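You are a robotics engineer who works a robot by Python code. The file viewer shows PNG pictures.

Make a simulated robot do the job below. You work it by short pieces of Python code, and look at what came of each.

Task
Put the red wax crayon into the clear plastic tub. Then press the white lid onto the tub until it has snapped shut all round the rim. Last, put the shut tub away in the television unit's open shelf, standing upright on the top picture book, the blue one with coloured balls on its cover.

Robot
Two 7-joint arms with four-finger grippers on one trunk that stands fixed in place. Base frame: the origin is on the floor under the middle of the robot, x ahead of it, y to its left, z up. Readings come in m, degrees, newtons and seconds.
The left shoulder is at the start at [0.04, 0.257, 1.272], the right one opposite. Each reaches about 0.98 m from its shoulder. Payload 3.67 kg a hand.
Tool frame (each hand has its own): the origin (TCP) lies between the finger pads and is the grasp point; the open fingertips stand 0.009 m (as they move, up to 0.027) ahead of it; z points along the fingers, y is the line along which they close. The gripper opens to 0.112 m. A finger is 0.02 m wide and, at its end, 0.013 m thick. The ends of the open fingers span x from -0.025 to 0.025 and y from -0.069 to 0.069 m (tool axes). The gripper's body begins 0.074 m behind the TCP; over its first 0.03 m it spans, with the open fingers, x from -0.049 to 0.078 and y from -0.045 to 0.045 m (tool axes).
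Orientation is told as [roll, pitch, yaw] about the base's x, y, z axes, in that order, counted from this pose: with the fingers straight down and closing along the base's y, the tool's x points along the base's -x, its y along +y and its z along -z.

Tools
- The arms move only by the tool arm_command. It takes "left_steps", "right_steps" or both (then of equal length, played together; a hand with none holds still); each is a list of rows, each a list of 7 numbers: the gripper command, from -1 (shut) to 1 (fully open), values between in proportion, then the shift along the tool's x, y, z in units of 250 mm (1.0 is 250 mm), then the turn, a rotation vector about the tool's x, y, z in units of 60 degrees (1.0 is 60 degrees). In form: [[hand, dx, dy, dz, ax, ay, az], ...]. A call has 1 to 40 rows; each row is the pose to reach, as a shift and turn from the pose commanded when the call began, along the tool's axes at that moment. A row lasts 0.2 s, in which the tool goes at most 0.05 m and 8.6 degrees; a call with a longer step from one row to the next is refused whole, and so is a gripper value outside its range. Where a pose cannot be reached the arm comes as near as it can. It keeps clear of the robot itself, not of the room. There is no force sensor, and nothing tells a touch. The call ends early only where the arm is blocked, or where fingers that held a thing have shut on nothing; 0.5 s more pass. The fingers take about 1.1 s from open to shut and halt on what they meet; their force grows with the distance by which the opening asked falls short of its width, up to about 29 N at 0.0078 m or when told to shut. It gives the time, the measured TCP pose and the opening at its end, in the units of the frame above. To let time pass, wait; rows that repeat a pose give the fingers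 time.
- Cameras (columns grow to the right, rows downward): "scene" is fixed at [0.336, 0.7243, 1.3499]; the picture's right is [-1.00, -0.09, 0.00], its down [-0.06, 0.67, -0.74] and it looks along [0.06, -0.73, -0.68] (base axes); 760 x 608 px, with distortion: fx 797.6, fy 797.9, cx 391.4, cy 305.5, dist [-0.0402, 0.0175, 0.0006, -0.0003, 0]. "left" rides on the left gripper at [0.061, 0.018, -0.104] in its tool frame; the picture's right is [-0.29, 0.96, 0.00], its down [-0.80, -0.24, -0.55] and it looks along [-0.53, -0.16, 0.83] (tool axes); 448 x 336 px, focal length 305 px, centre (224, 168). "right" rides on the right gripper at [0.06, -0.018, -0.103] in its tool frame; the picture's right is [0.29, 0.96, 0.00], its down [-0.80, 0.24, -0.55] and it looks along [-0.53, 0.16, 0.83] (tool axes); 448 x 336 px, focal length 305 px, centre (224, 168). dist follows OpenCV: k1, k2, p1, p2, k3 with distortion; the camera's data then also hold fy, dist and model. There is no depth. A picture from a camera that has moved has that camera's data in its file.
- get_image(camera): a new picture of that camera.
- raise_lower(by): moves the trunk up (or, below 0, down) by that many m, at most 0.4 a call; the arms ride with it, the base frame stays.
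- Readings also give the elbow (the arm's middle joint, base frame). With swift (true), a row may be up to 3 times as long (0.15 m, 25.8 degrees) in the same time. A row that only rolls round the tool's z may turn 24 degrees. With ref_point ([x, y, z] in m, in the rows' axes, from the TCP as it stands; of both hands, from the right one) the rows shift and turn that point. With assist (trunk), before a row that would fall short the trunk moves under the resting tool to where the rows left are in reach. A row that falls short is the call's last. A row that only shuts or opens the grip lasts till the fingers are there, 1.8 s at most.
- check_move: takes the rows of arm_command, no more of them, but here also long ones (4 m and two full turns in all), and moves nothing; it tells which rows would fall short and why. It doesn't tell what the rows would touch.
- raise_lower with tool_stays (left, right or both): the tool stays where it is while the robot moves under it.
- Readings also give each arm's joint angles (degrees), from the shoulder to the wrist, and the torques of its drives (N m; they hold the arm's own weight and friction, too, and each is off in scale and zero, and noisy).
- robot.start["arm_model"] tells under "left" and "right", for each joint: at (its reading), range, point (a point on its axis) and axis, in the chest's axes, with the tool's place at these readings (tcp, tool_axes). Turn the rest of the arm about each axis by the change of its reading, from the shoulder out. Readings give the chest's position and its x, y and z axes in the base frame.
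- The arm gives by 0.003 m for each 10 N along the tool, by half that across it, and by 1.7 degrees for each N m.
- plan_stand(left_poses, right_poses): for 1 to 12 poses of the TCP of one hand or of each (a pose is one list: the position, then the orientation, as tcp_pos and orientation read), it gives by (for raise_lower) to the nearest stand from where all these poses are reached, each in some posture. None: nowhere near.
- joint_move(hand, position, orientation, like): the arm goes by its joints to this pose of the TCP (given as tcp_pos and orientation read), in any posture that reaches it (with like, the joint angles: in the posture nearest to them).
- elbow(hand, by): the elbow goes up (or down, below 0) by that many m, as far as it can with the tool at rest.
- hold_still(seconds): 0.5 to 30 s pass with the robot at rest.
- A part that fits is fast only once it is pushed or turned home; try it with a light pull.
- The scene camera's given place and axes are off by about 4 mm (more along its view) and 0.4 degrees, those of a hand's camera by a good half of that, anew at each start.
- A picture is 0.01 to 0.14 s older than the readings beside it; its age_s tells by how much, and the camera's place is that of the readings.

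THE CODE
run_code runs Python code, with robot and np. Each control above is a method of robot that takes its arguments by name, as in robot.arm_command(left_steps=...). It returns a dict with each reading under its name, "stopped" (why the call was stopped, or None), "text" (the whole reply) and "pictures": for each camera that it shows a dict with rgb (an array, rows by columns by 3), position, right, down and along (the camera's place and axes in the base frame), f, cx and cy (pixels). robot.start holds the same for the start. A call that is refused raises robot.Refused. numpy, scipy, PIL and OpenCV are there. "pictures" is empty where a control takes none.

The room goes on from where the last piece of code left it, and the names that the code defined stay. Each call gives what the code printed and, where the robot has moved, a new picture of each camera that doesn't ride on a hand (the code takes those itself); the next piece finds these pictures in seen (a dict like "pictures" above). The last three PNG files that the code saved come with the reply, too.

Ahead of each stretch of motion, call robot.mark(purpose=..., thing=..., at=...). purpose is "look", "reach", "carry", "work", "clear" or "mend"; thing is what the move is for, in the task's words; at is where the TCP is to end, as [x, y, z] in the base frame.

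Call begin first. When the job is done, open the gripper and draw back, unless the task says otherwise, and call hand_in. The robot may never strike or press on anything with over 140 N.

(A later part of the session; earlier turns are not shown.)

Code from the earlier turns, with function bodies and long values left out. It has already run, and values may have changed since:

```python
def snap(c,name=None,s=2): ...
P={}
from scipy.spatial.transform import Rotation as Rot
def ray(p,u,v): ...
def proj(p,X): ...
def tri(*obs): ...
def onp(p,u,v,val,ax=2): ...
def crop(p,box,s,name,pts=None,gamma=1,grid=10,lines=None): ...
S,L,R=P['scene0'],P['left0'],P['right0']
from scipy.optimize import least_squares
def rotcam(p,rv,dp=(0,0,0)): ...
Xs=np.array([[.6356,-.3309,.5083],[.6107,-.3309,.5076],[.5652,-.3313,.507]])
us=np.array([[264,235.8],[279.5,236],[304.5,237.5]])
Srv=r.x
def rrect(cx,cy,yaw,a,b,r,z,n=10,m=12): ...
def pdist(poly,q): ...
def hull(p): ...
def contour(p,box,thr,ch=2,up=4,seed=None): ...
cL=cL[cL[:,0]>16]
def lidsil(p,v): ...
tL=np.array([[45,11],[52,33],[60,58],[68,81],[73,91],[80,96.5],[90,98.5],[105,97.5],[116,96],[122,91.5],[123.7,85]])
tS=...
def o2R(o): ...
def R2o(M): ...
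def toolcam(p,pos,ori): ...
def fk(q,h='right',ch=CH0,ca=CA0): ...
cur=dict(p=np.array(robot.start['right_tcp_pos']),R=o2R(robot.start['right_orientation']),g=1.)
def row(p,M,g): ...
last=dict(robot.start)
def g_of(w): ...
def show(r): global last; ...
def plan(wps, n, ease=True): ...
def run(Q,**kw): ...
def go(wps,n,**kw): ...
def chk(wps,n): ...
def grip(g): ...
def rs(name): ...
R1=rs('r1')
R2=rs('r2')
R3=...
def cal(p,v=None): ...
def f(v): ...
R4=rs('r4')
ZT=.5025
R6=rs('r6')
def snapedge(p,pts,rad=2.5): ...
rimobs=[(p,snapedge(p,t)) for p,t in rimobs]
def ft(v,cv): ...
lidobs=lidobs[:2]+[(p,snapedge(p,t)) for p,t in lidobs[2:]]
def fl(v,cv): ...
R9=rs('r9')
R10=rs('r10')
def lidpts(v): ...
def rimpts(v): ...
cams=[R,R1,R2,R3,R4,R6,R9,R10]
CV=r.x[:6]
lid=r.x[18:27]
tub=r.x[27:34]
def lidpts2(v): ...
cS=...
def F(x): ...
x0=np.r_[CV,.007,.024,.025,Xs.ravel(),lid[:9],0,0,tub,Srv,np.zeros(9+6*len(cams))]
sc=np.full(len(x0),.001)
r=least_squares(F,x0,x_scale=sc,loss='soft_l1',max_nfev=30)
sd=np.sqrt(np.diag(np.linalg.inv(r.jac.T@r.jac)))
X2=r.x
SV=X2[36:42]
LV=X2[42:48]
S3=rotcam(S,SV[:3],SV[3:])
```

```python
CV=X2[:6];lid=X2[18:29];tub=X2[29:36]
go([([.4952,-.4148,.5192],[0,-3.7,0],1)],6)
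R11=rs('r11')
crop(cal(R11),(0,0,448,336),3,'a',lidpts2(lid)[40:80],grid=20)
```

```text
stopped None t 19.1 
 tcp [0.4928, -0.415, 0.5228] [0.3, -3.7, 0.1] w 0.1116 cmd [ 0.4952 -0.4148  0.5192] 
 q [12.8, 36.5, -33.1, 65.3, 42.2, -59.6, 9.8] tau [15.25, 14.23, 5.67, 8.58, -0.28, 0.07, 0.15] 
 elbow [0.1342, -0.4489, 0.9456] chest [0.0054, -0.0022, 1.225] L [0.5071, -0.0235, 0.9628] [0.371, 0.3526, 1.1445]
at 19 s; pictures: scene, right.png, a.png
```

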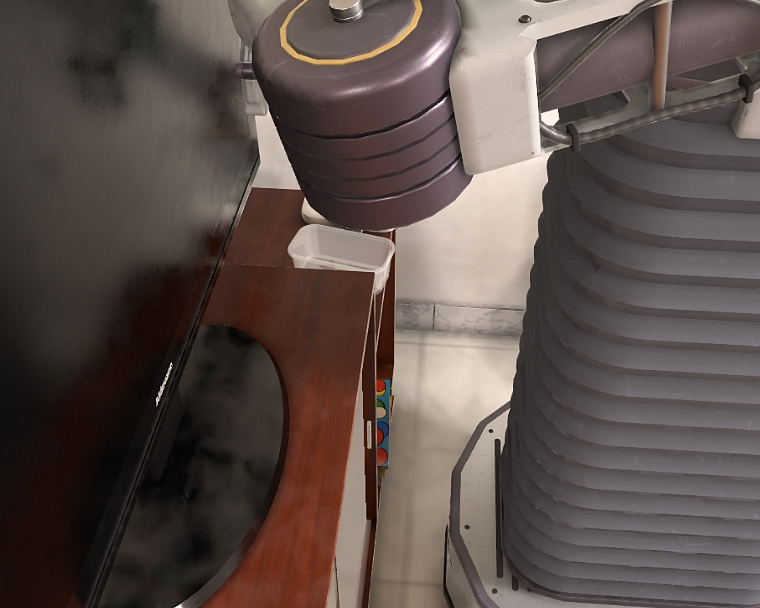

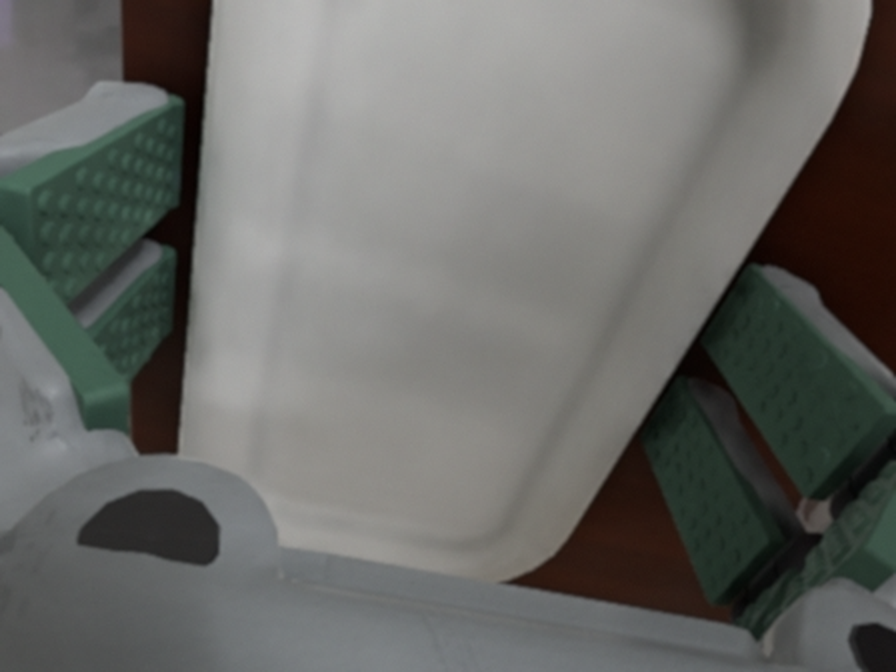

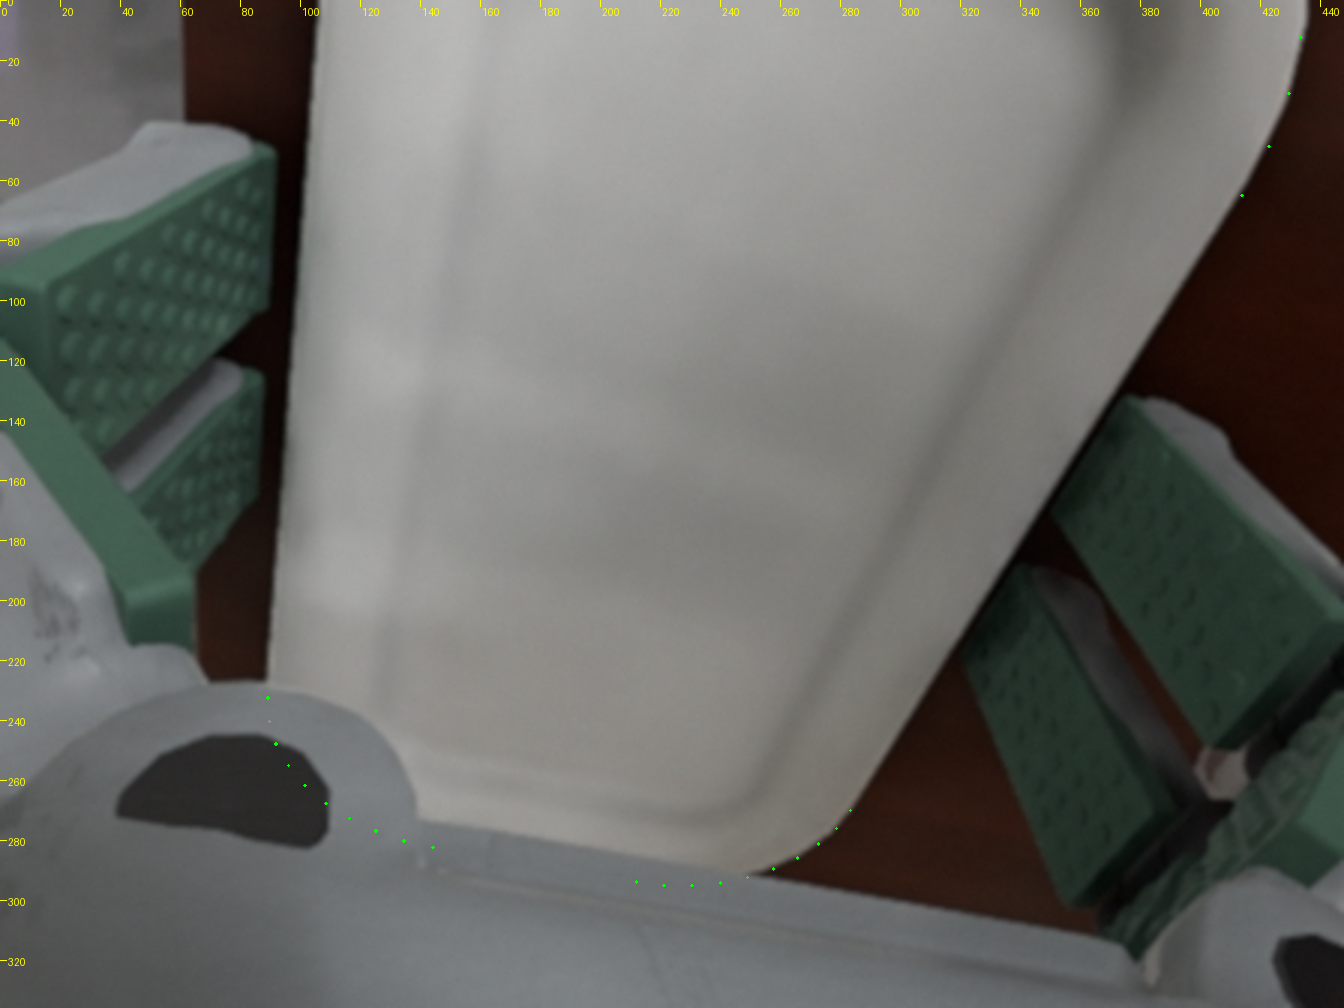

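```python
grip(g_of(.088))
R12=rs('r12')
crop(cal(R12),(0,0,448,336),3,'a',lidpts2(lid)[40:80],grid=20)
```

```text
stopped None t 19.9 
 tcp [0.494, -0.4161, 0.5207] [-0.2, -3.7, 0.2] w 0.0976 cmd [ 0.4952 -0.4148  0.5192] 
 q [12.7, 36.6, -33.3, 65.6, 41.6, -59.7, 10.3] tau [15.7, 13.63, 5.41, 8.85, -0.38, 0.15, 0.23] 
 elbow [0.1342, -0.4489, 0.9456] chest [0.0052, -0.0022, 1.225] L [0.5071, -0.0235, 0.9629] [0.3696, 0.3521, 1.1439]
at 20 s; pictures: scene, right.png, a.png
```

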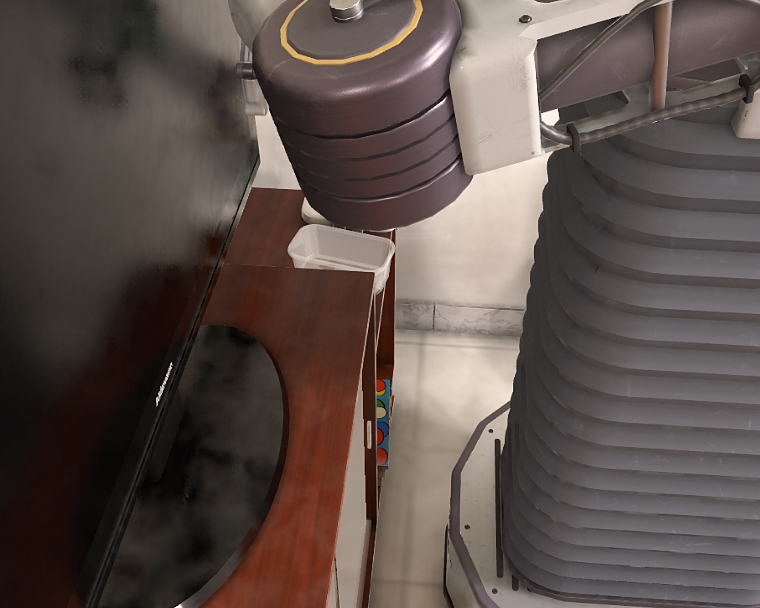

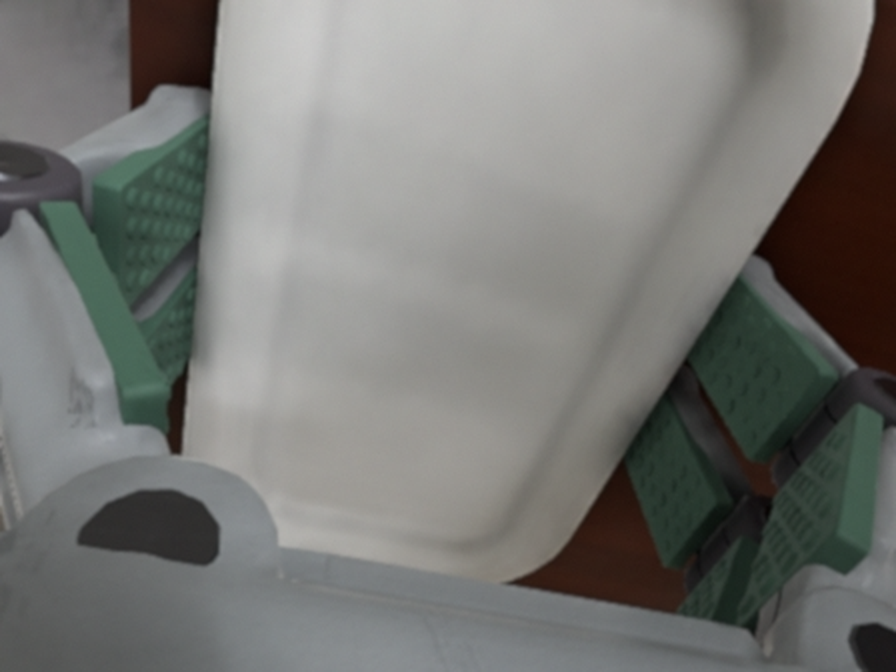

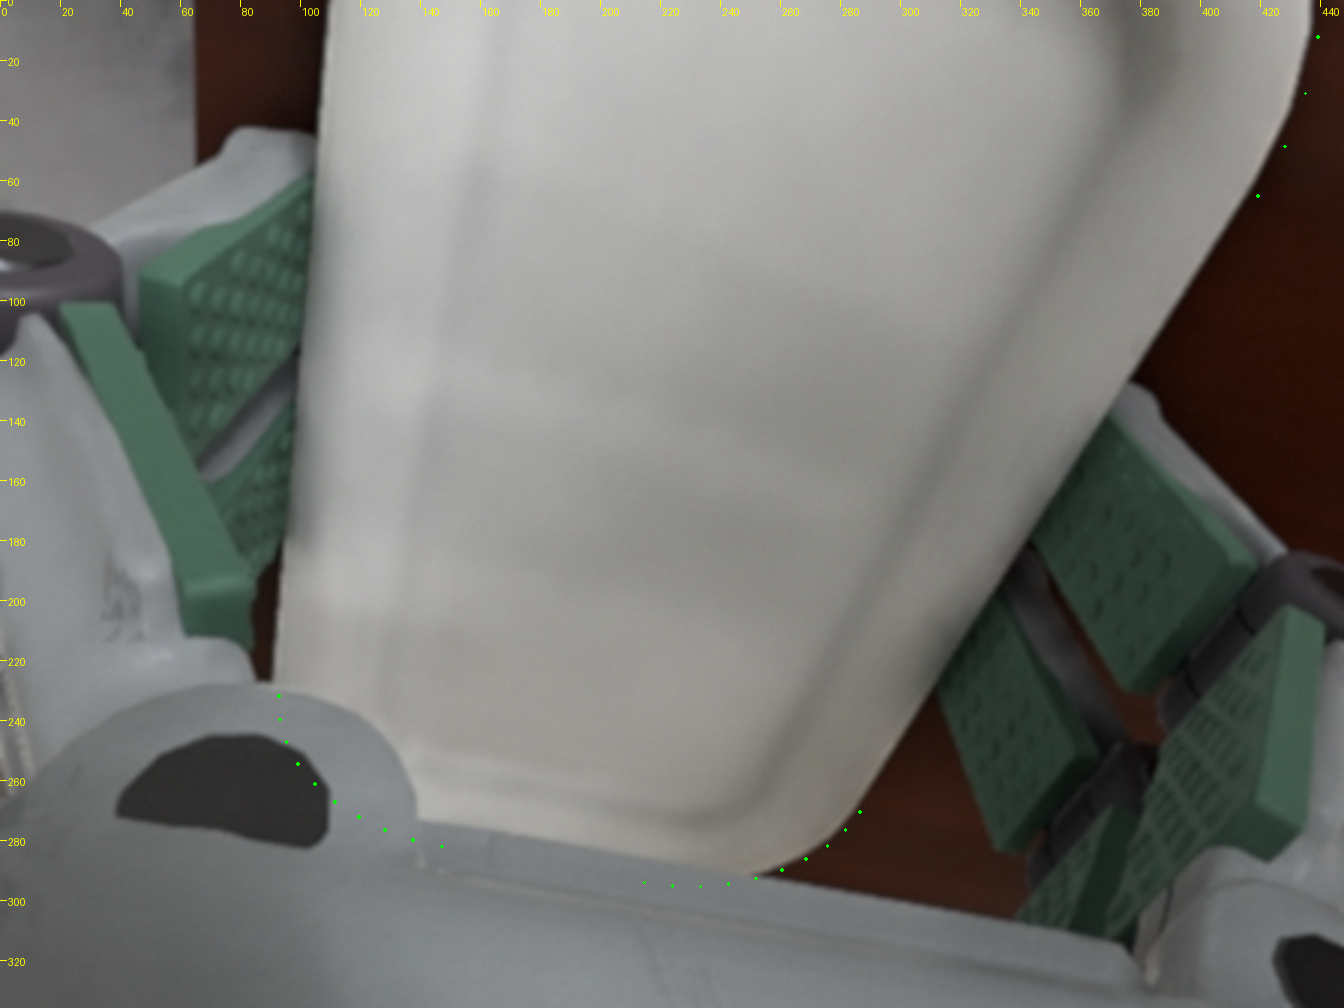

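```python
robot.mark(purpose='carry',thing='white lid',at=[.4895,-.246,.575])
g=cur['g']
go([([.493,-.408,.585],[0,-1,-1],g),([.491,-.33,.618],[0,0,-8],g),([.4898,-.246,.596],[0,0,-13.15],g)],12)
R13=rs('r13');S4=snap('scene',s=1);L3=snap('left')
def sc_(p): return rotcam(p,SV[:3],SV[3:])
def lc_(p): return rotcam(p,LV[:3],LV[3:])
LT=(lidpts2(lid)[:80]-R12['tcp'])@o2R(R12['ori']);LT[:,1]-=LT[:,1].mean();print(LT[:40].mean(0),LT[40:].mean(0))
W=LT@o2R(R13['ori']).T+R13['tcp']
crop(cal(R13),(0,0,448,336),2,'a',np.r_[W[40:],rrect(*tub)],grid=20)
crop(sc_(S4),(270,190,420,300),8,'b',W)
crop(lc_(L3),(0,0,160,140),6,'c',W)
```

```text
stopped None t 23.0 
 tcp [0.4884, -0.2452, 0.5987] [0.3, -0.2, -13.3] w 0.0976 cmd [ 0.4898 -0.246   0.596 ] 
 q [13.0, 29.9, -36.6, 84.4, 32.1, -78.5, 41.7] tau [15.07, 6.78, 5.26, 9.82, -0.19, -0.12, 0.16] 
 elbow [0.1387, -0.4166, 0.9251] chest [0.0039, -0.0019, 1.2253] L [0.5071, -0.0235, 0.9629] [0.3696, 0.3521, 1.1439]
[-0.0006  0.      0.0131] [-0.0006 -0.     -0.0015]
at 23 s; pictures: scene, a.png, b.png, c.png
```

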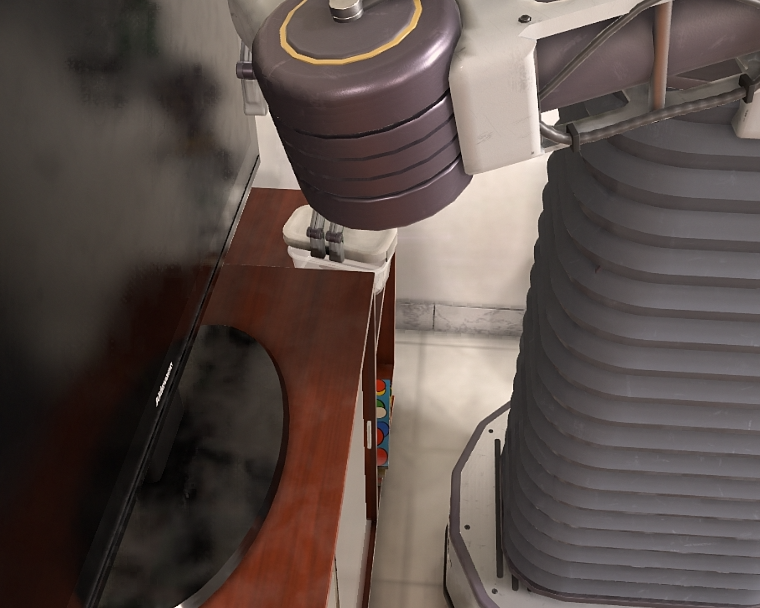

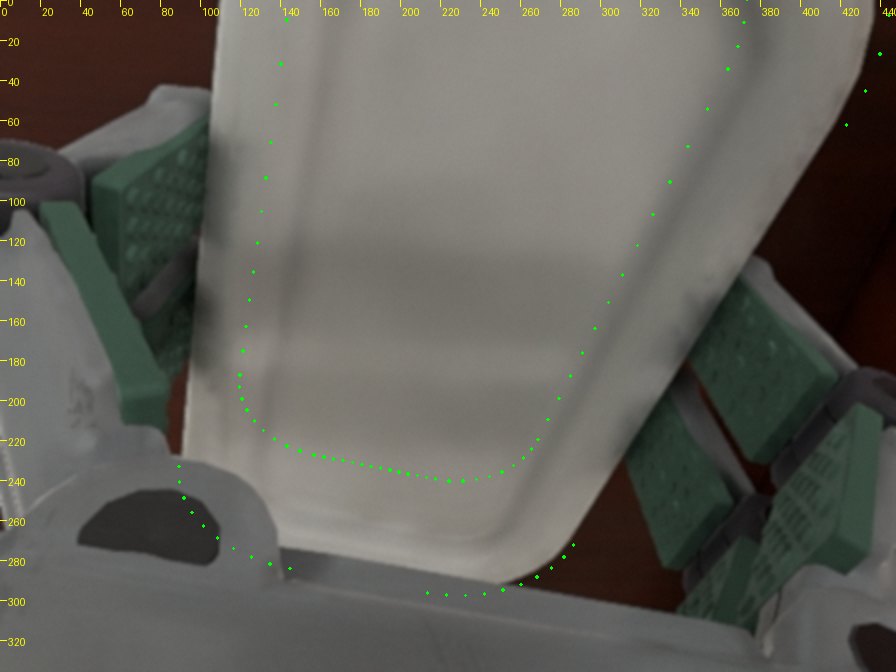

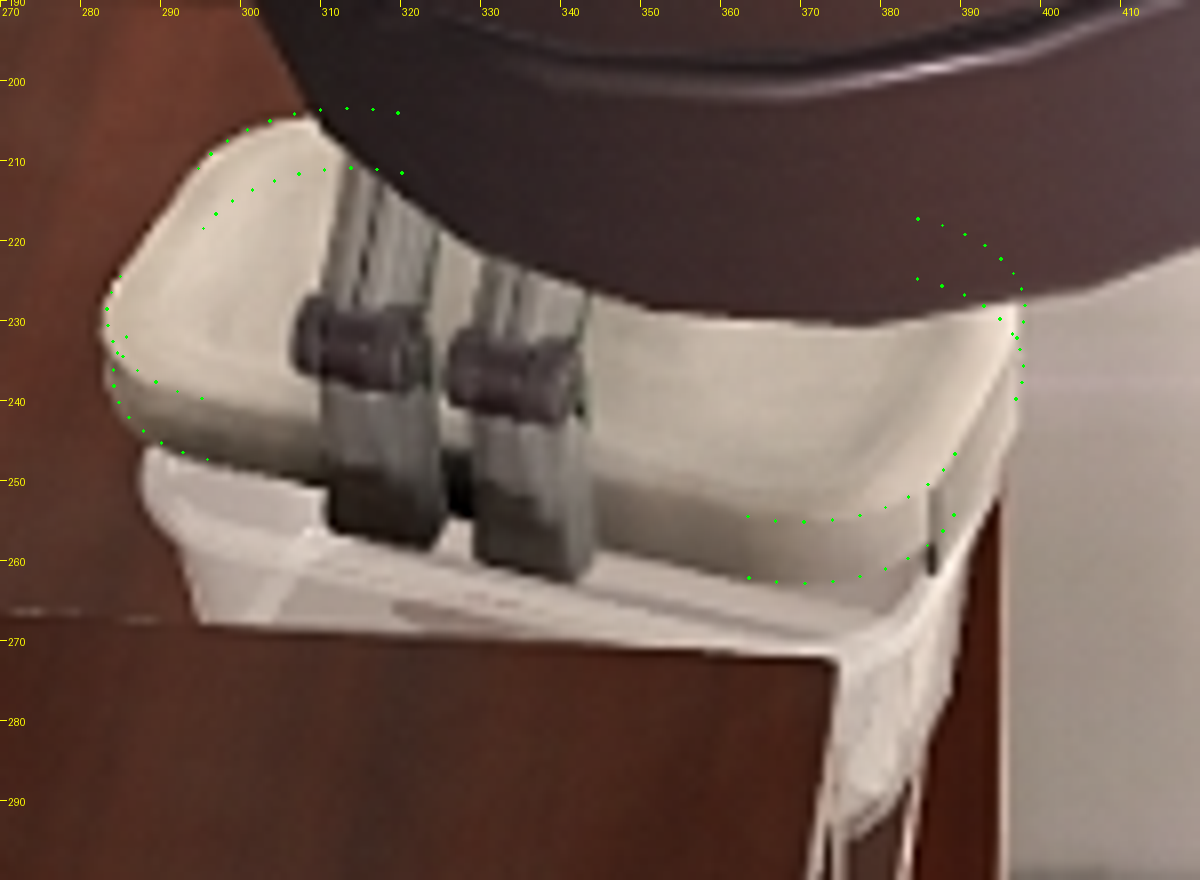

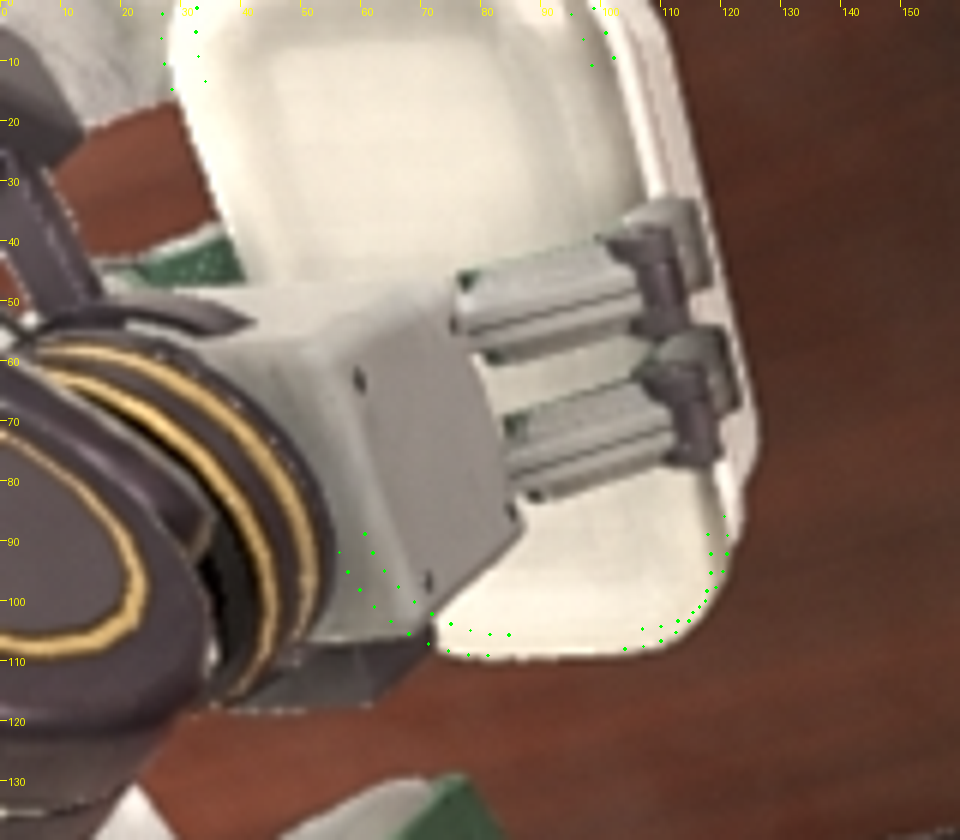

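```python
e13=snapedge(R13,np.array([[217,15],[213,70],[188,395],[184,445],[872,15],[865,65],[845,108],[812,162],[775,222],[615,470],[585,515],[560,551],[525,575]])/2)
def lidpose(v,z=0): # x,y,ztop(edge of silhouette),roll,pitch,yaw
    p=rrect(0,0,0,*lid[3:6],z);return p@Rot.from_euler('xyz',v[3:6],degrees=True).as_matrix().T+v[:3]
def fitlid(obs,v0,prior=None):
    fn=lambda v:np.concatenate([pdist(hull(proj(p,np.r_[lidpose(v),lidpose(v,-.0146)])),o) for p,o in obs]+([] if prior is None else [(v-v0)/np.array(prior)*.5]))
    r=least_squares(fn,v0,x_scale=[.001]*3+[1]*3,loss='soft_l1');print(r.x,'sd',.5*np.sqrt(np.diag(np.linalg.inv(r.jac.T@r.jac))),'res',np.std(r.fun).round(2));return r.x
v=fitlid([(cal(R13),e13)],np.r_[R13['tcp'],0,0,-13.]);print(v[:3]-R13['tcp'],v[3:]-R13['ori'])
e11=snapedge(R11,np.array([[211,15],[207,70],[182,395],[179,445],[869,15],[862,62],[842,106],[810,160],[773,220],[615,468],[585,514],[560,550],[525,574]])/2)
v=fitlid([(cal(R11),e11)],np.r_[R11['tcp'],0,-3,0.]);print(v[:3]-R11['tcp'],v[3:]-R11['ori'])
```

```text
[  0.4893  -0.2463   0.5972   1.8659  -0.1879 -13.5101] sd [0.0005 0.0008 0.0008 2.3454 0.1966 0.0995] res 0.07
[ 0.0009 -0.0011 -0.0015] [ 1.5659  0.0121 -0.2101]
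[ 0.4926 -0.4154  0.522   0.4666 -3.8569  0.0686] sd [0.0006 0.001  0.001  2.7736 0.2094 0.102 ] res 0.1
[-0.0002 -0.0004 -0.0008] [ 0.1666 -0.1569 -0.0314]
at 23 s; pictures: none, as the robot has not moved
```

```python
def force(r,r0):
    x,M,pts,axs=fk(r['right_joint angles'],ch=np.array(r['chest position']))
    J=np.cross(axs,x-pts);d=np.array(r['right_joint torques'])-np.array(r0['right_joint torques'])
    return round(float(-(J[:,2]@d)/(J[:,2]@J[:,2])),1)
free=last
def views(tag):
    a=rs(tag);s=snap('scene',s=1);l=snap('left');P[tag+'s']=s;P[tag+'l']=l
    crop(a,(0,0,448,336),2,'a',grid=20);crop(s,(270,190,420,300),8,'b');crop(l,(0,0,160,140),6,'c');return a,s,l
r=go([([.4898,-.2462,.571],[0,0,-13.05],cur['g'])],6);print(force(r,free))
R14,_,_=views('r14')
```

```text
stopped None t 24.4 
 tcp [0.4887, -0.2459, 0.573] [0.2, -0.2, -13.3] w 0.0976 cmd [ 0.4898 -0.2462  0.571 ] 
 q [13.2, 28.2, -37.3, 80.0, 31.3, -75.4, 40.6] tau [16.27, 6.83, 4.13, 10.11, -0.28, 0.03, 0.2] 
 elbow [0.139, -0.4031, 0.9212] chest [0.004, -0.0019, 1.2253] L [0.5071, -0.0234, 0.9628] [0.3696, 0.3521, 1.1439]
-1.1
at 24 s; pictures: scene, a.png, b.png, c.png
```

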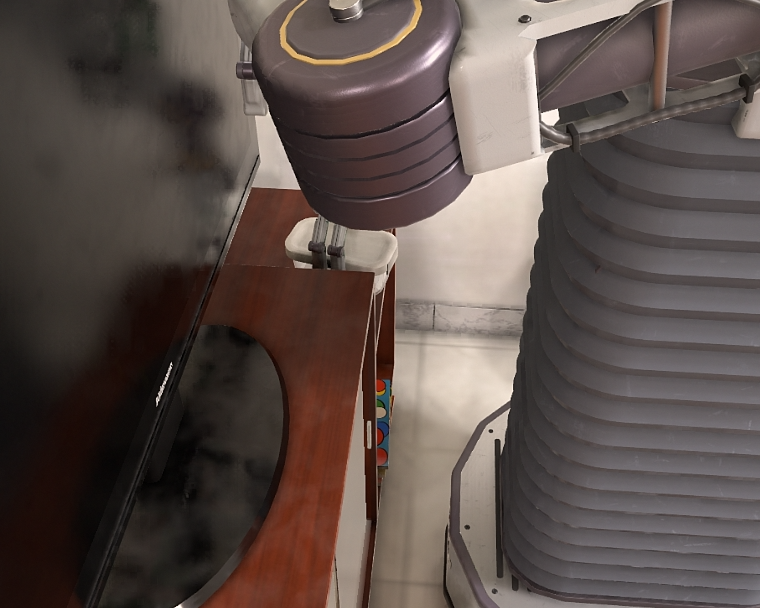

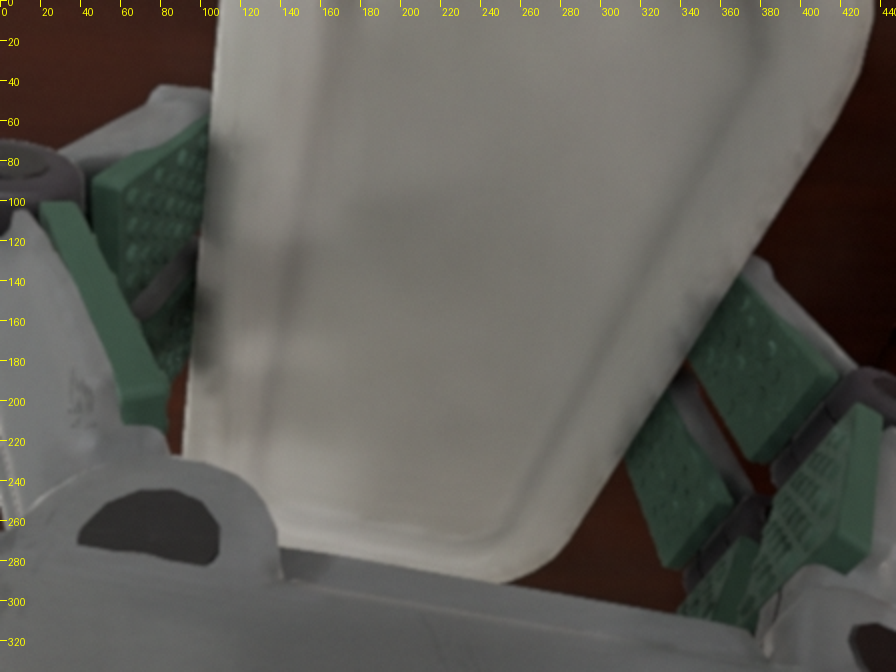

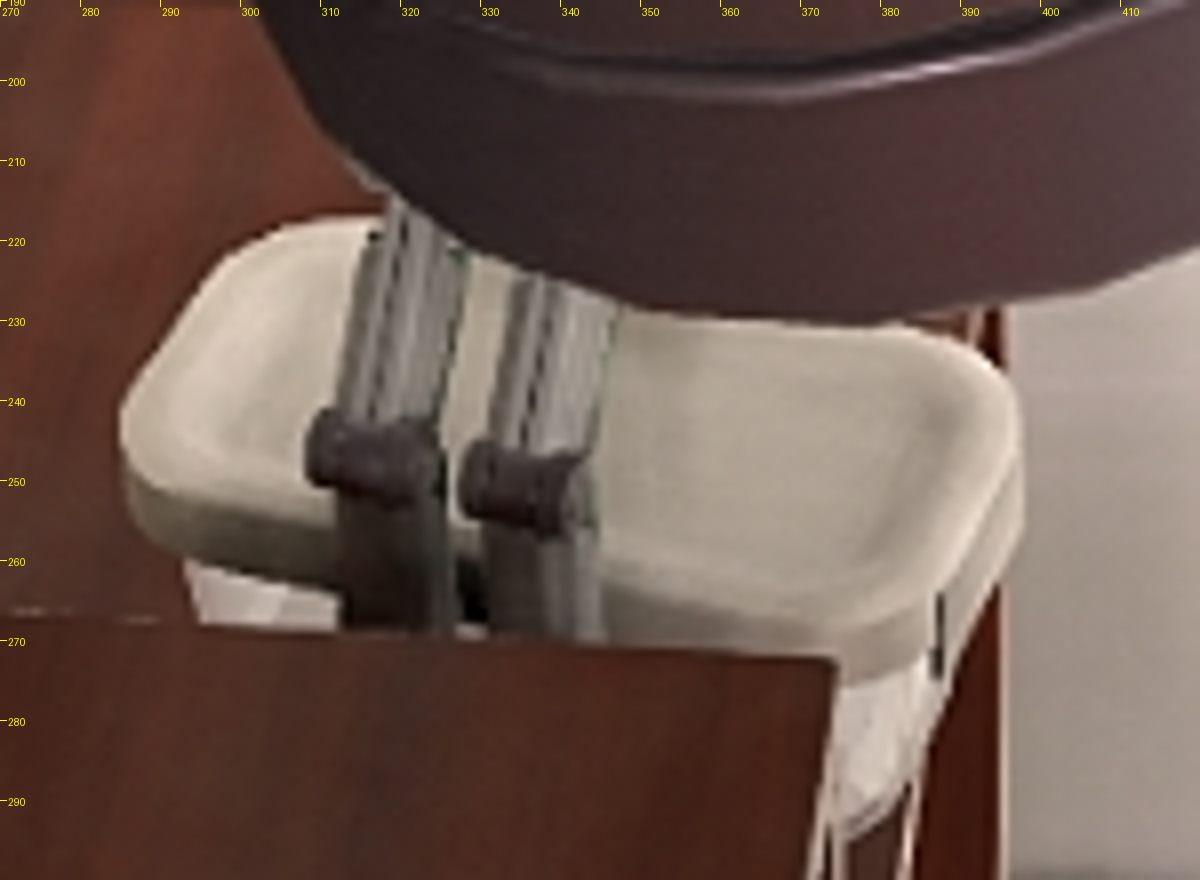

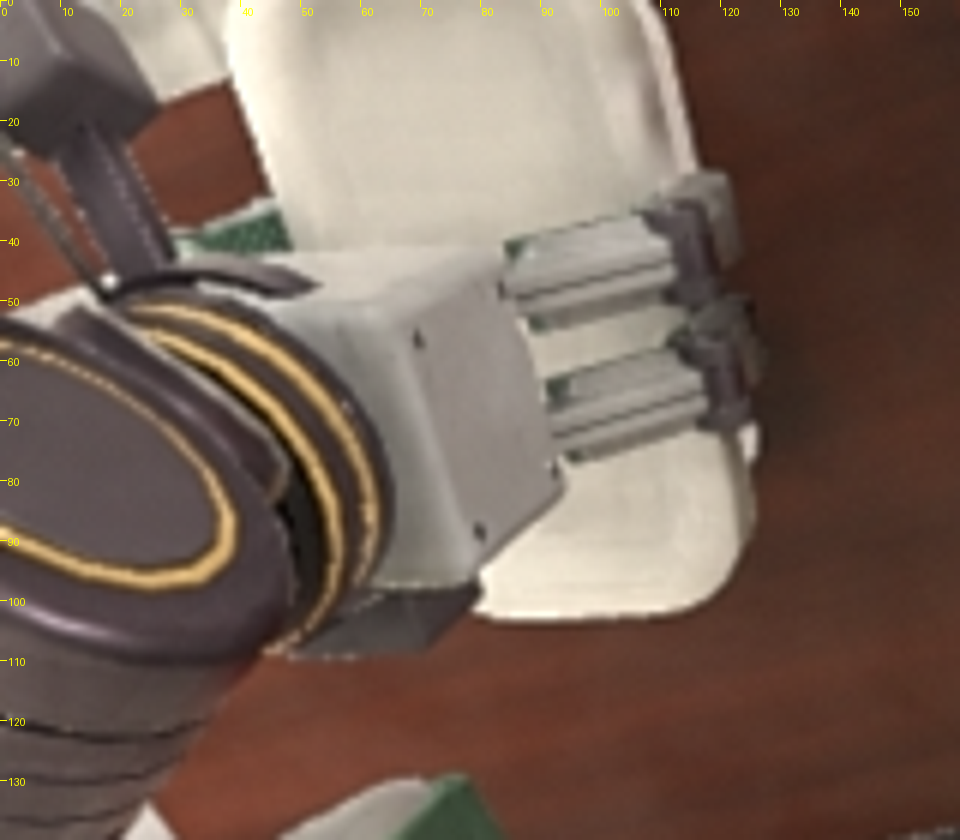

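```python
free=last
robot.mark(purpose='work',thing='white lid',at=[.4898,-.246,.565])
r=go([([.4898,-.2462,.561],[0,0,-13.05],cur['g'])],5);print(force(r,free))
R15,_,_=views('r15')
v=fitlid([(cal(R15),snapedge(R15,snapedge(R15,e13,5)))],np.r_[R15['tcp'],0,0,-13.],[.01,.01,.01,1,3,3]);print(v[:3]-R15['tcp'])
```

```text
stopped None t 25.6 
 tcp [0.489, -0.2462, 0.5679] [-0.1, 0.0, -13.2] w 0.0976 cmd [ 0.4898 -0.2462  0.561 ] 
 q [13.6, 27.7, -37.5, 78.7, 31.0, -75.0, 40.3] tau [13.8, 5.83, 2.11, 6.76, -0.5, 1.02, 0.03] 
 elbow [0.1397, -0.4046, 0.9193] chest [0.0041, -0.0002, 1.2257] L [0.5067, -0.023, 0.9631] [0.3696, 0.3521, 1.1439]
7.5
[  0.4876  -0.2467   0.5684   0.1584  -0.2471 -13.4636] sd [0.0004 0.0003 0.0004 0.9421 0.1744 0.1008] res 0.09
[-0.0014 -0.0005  0.0005]
at 26 s; pictures: scene, a.png, b.png, c.png
```

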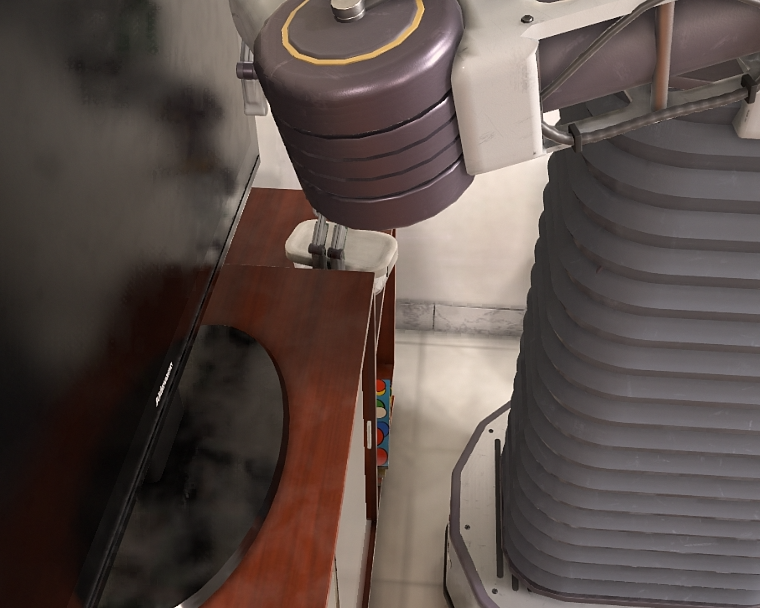

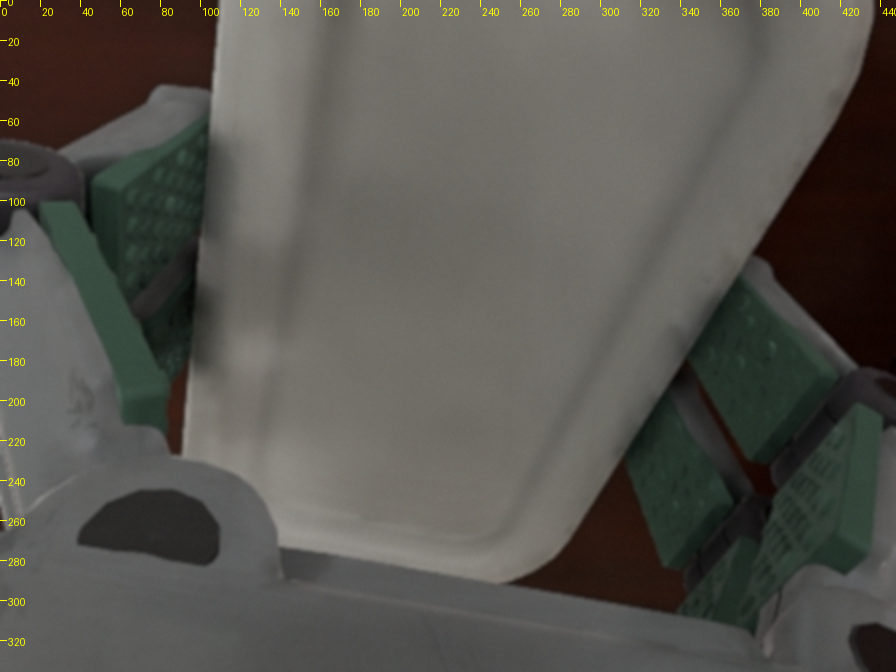

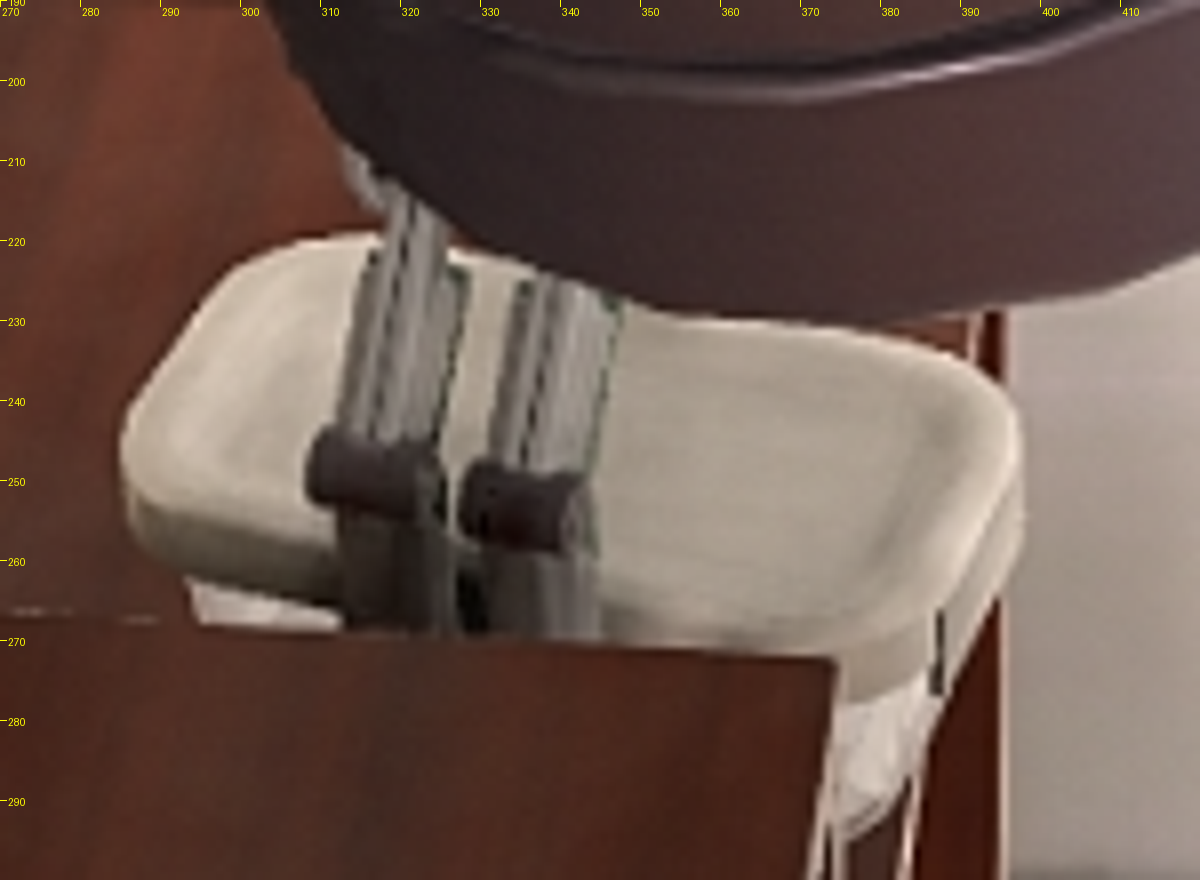

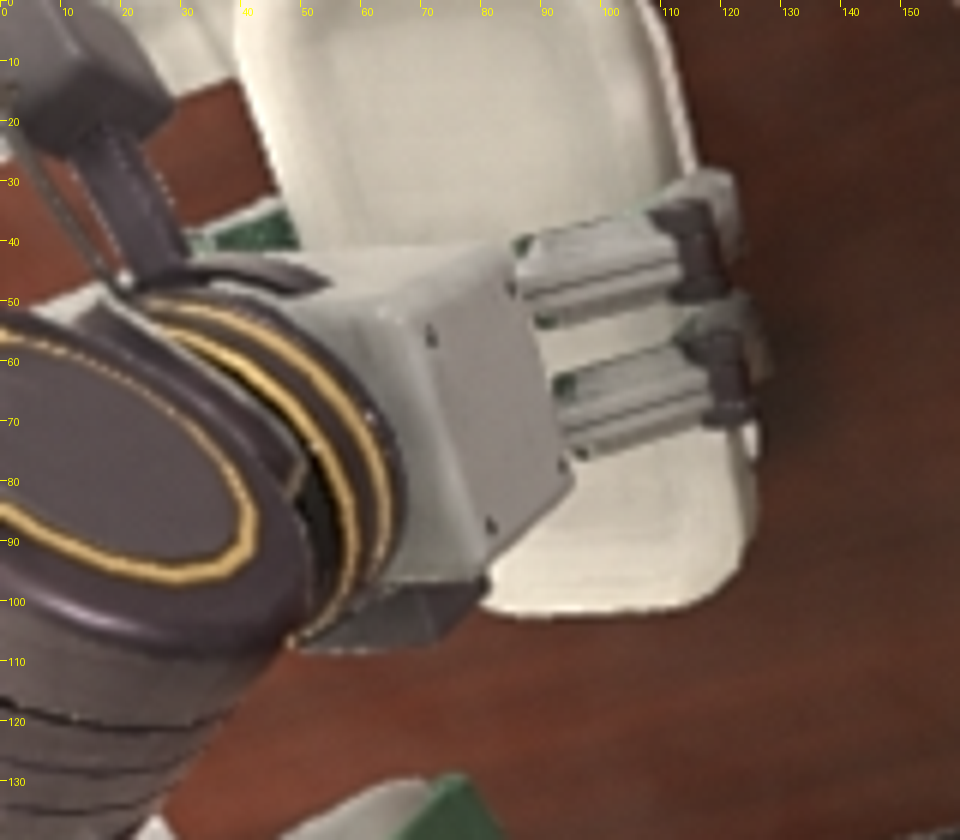

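```python
def wrench(r,r0):
    x,M,pts,axs=fk(r['right_joint angles'],ch=np.array(r['chest position']))
    J=np.c_[np.cross(axs,x-pts),axs];d=np.array(r['right_joint torques'])-np.array(r0['right_joint torques'])
    w=1/np.array([.7,.7,.6,.6,.15,.15,.15]);A=np.r_[J*w[:,None],np.diag(1/np.array([10,10,100,1,1.5,.5]))]
    return np.round(np.linalg.lstsq(A,np.r_[-d*w,np.zeros(6)],rcond=None)[0],2)
print(wrench(last,free))
r=go([([.4898,-.2462,.551],[0,0,-13.05],cur['g'])],5);print(force(r,free),wrench(r,free))
R16,_,_=views('r16')
v=fitlid([(cal(R16),snapedge(R16,snapedge(R16,e13,5)))],np.r_[R16['tcp'],0,0,-13.],[.01,.01,.01,1,3,3]);print(v[:3]-R16['tcp'])
```

```text
[-6.21 -1.69 14.31  0.11 -0.39 -0.16]
stopped None t 26.8 
 tcp [0.4893, -0.2464, 0.5628] [-0.1, -0.5, -13.4] w 0.0976 cmd [ 0.4898 -0.2462  0.551 ] 
 q [13.8, 27.2, -37.7, 77.4, 30.7, -74.1, 40.0] tau [9.22, 4.91, 0.65, 4.86, -0.4, 1.11, -0.1] 
 elbow [0.1426, -0.4006, 0.9178] chest [0.0035, 0.0006, 1.2252] L [0.5054, -0.0219, 0.9632] [0.3696, 0.3521, 1.1439]
16.0 [-4.15 -2.33 21.52  0.07  0.1  -0.26]
[  0.4941  -0.2472   0.567   -1.0078  -0.5376 -13.2476] sd [0.0005 0.0004 0.0005 1.1781 0.2073 0.1049] res 1.03
[ 0.0048 -0.0008  0.0042]
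at 27 s; pictures: scene, a.png, b.png, c.png
```

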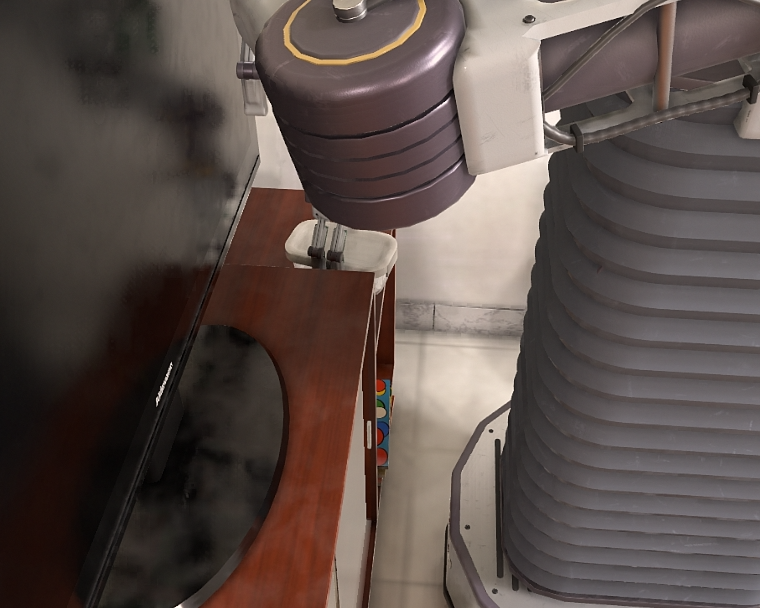

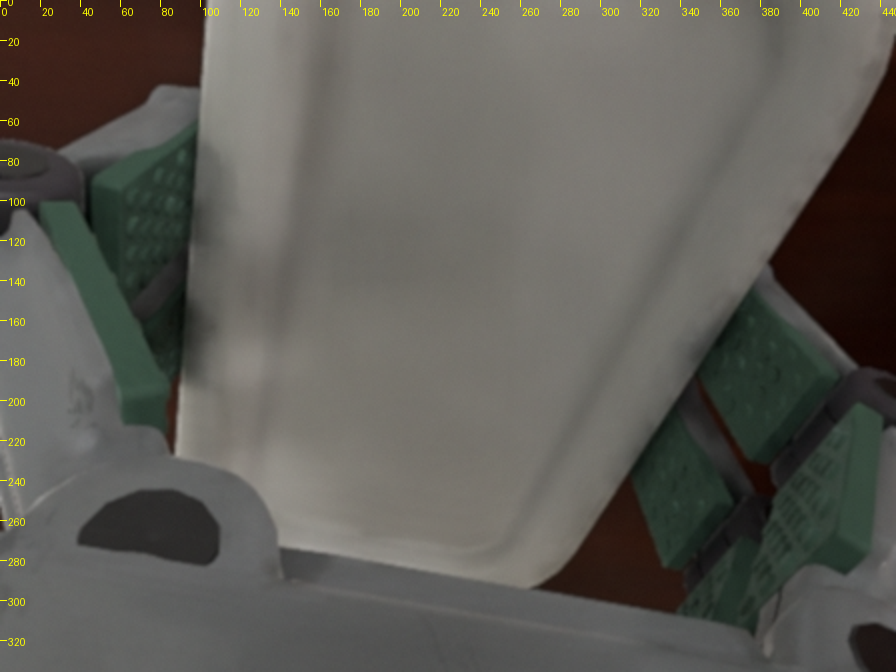

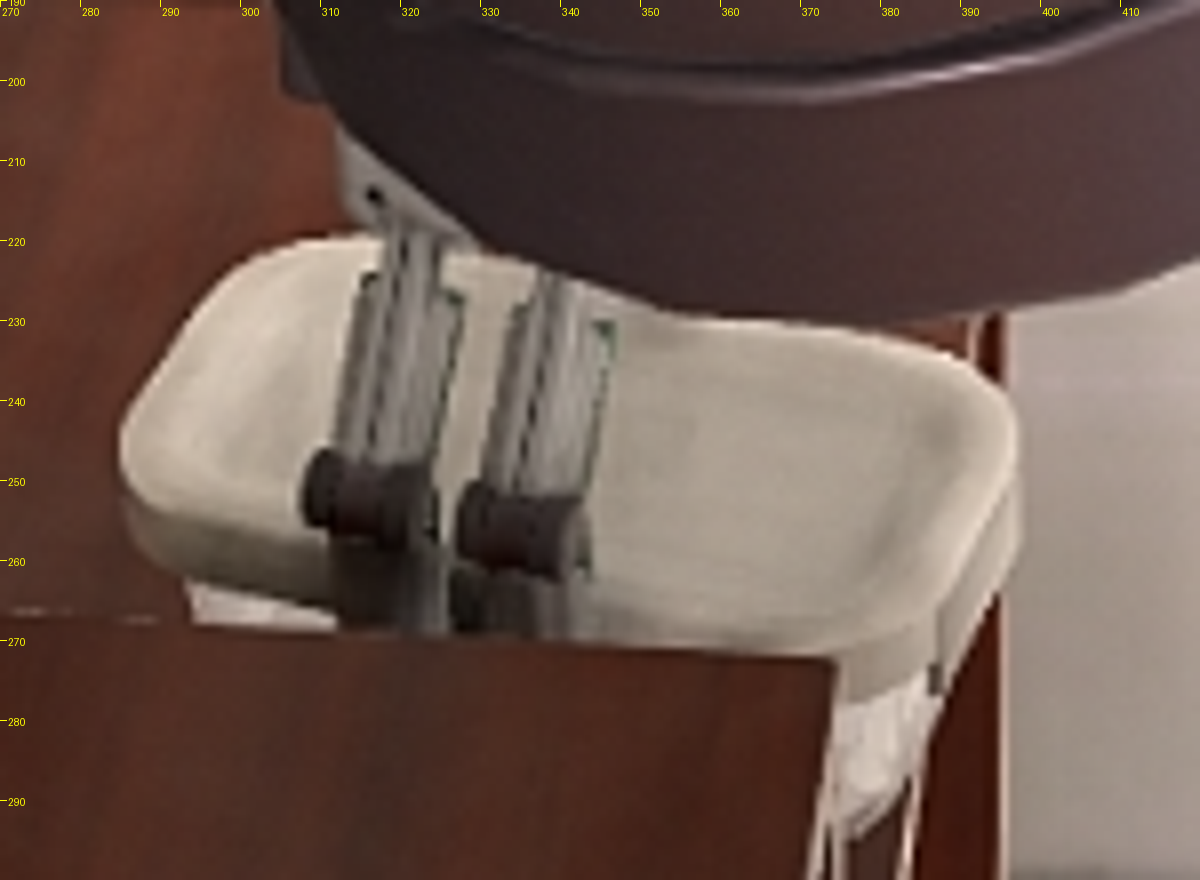

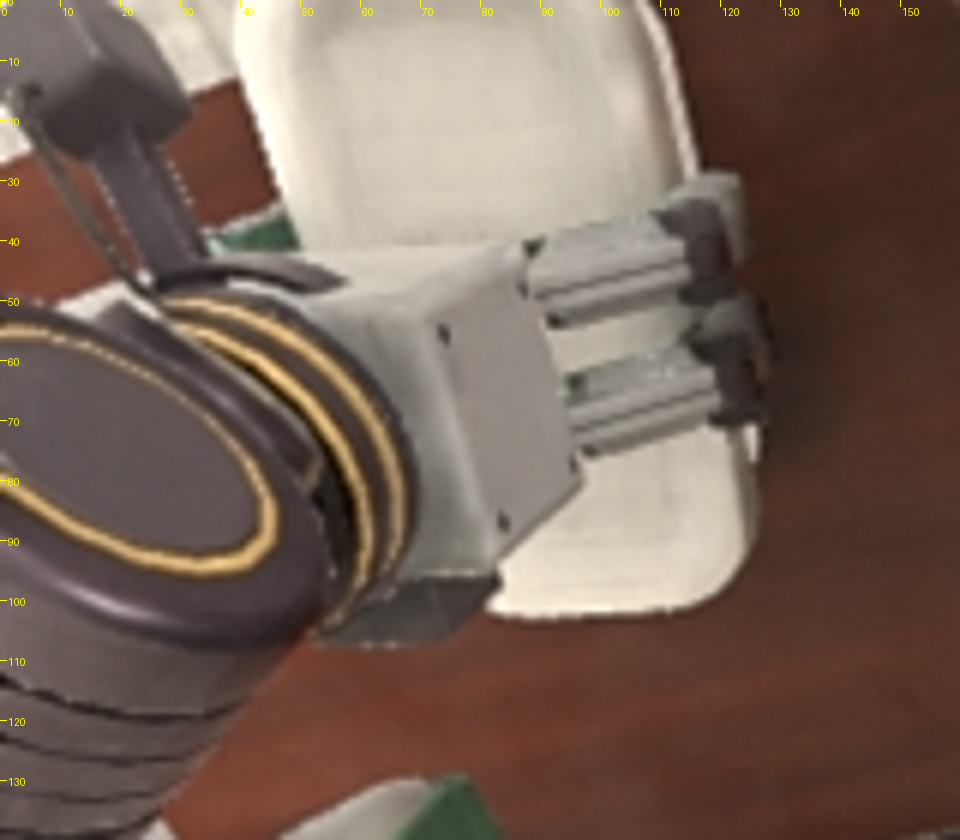

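```python
robot.mark(purpose='clear',thing='white lid',at=[.492,-.2467,.61])
g=cur['g'];o=[0,0,-13.05]
Q=[np.r_[.4898,-.2462,.5605,o,g],np.r_[.4898,-.2462,.5605,o,1]]+[np.r_[.4898,-.2462,z,o,1] for z in(.568,.584,.600,.610)]
run(Q)
R17,S5,L5=views('r17')
```

```text
stopped None t 28.7 
 tcp [0.4875, -0.2451, 0.6131] [-0.1, -0.3, -13.0] w 0.1113 cmd [ 0.4898 -0.2462  0.61  ] 
 q [13.1, 31.1, -36.9, 87.0, 32.7, -80.2, 42.5] tau [15.75, 7.99, 5.86, 10.48, -0.06, -0.09, 0.11] 
 elbow [0.1346, -0.4205, 0.9317] chest [0.0045, -0.0017, 1.2253] L [0.5063, -0.0232, 0.9629] [0.3696, 0.3521, 1.1439]
at 29 s; pictures: scene, a.png, b.png, c.png
```

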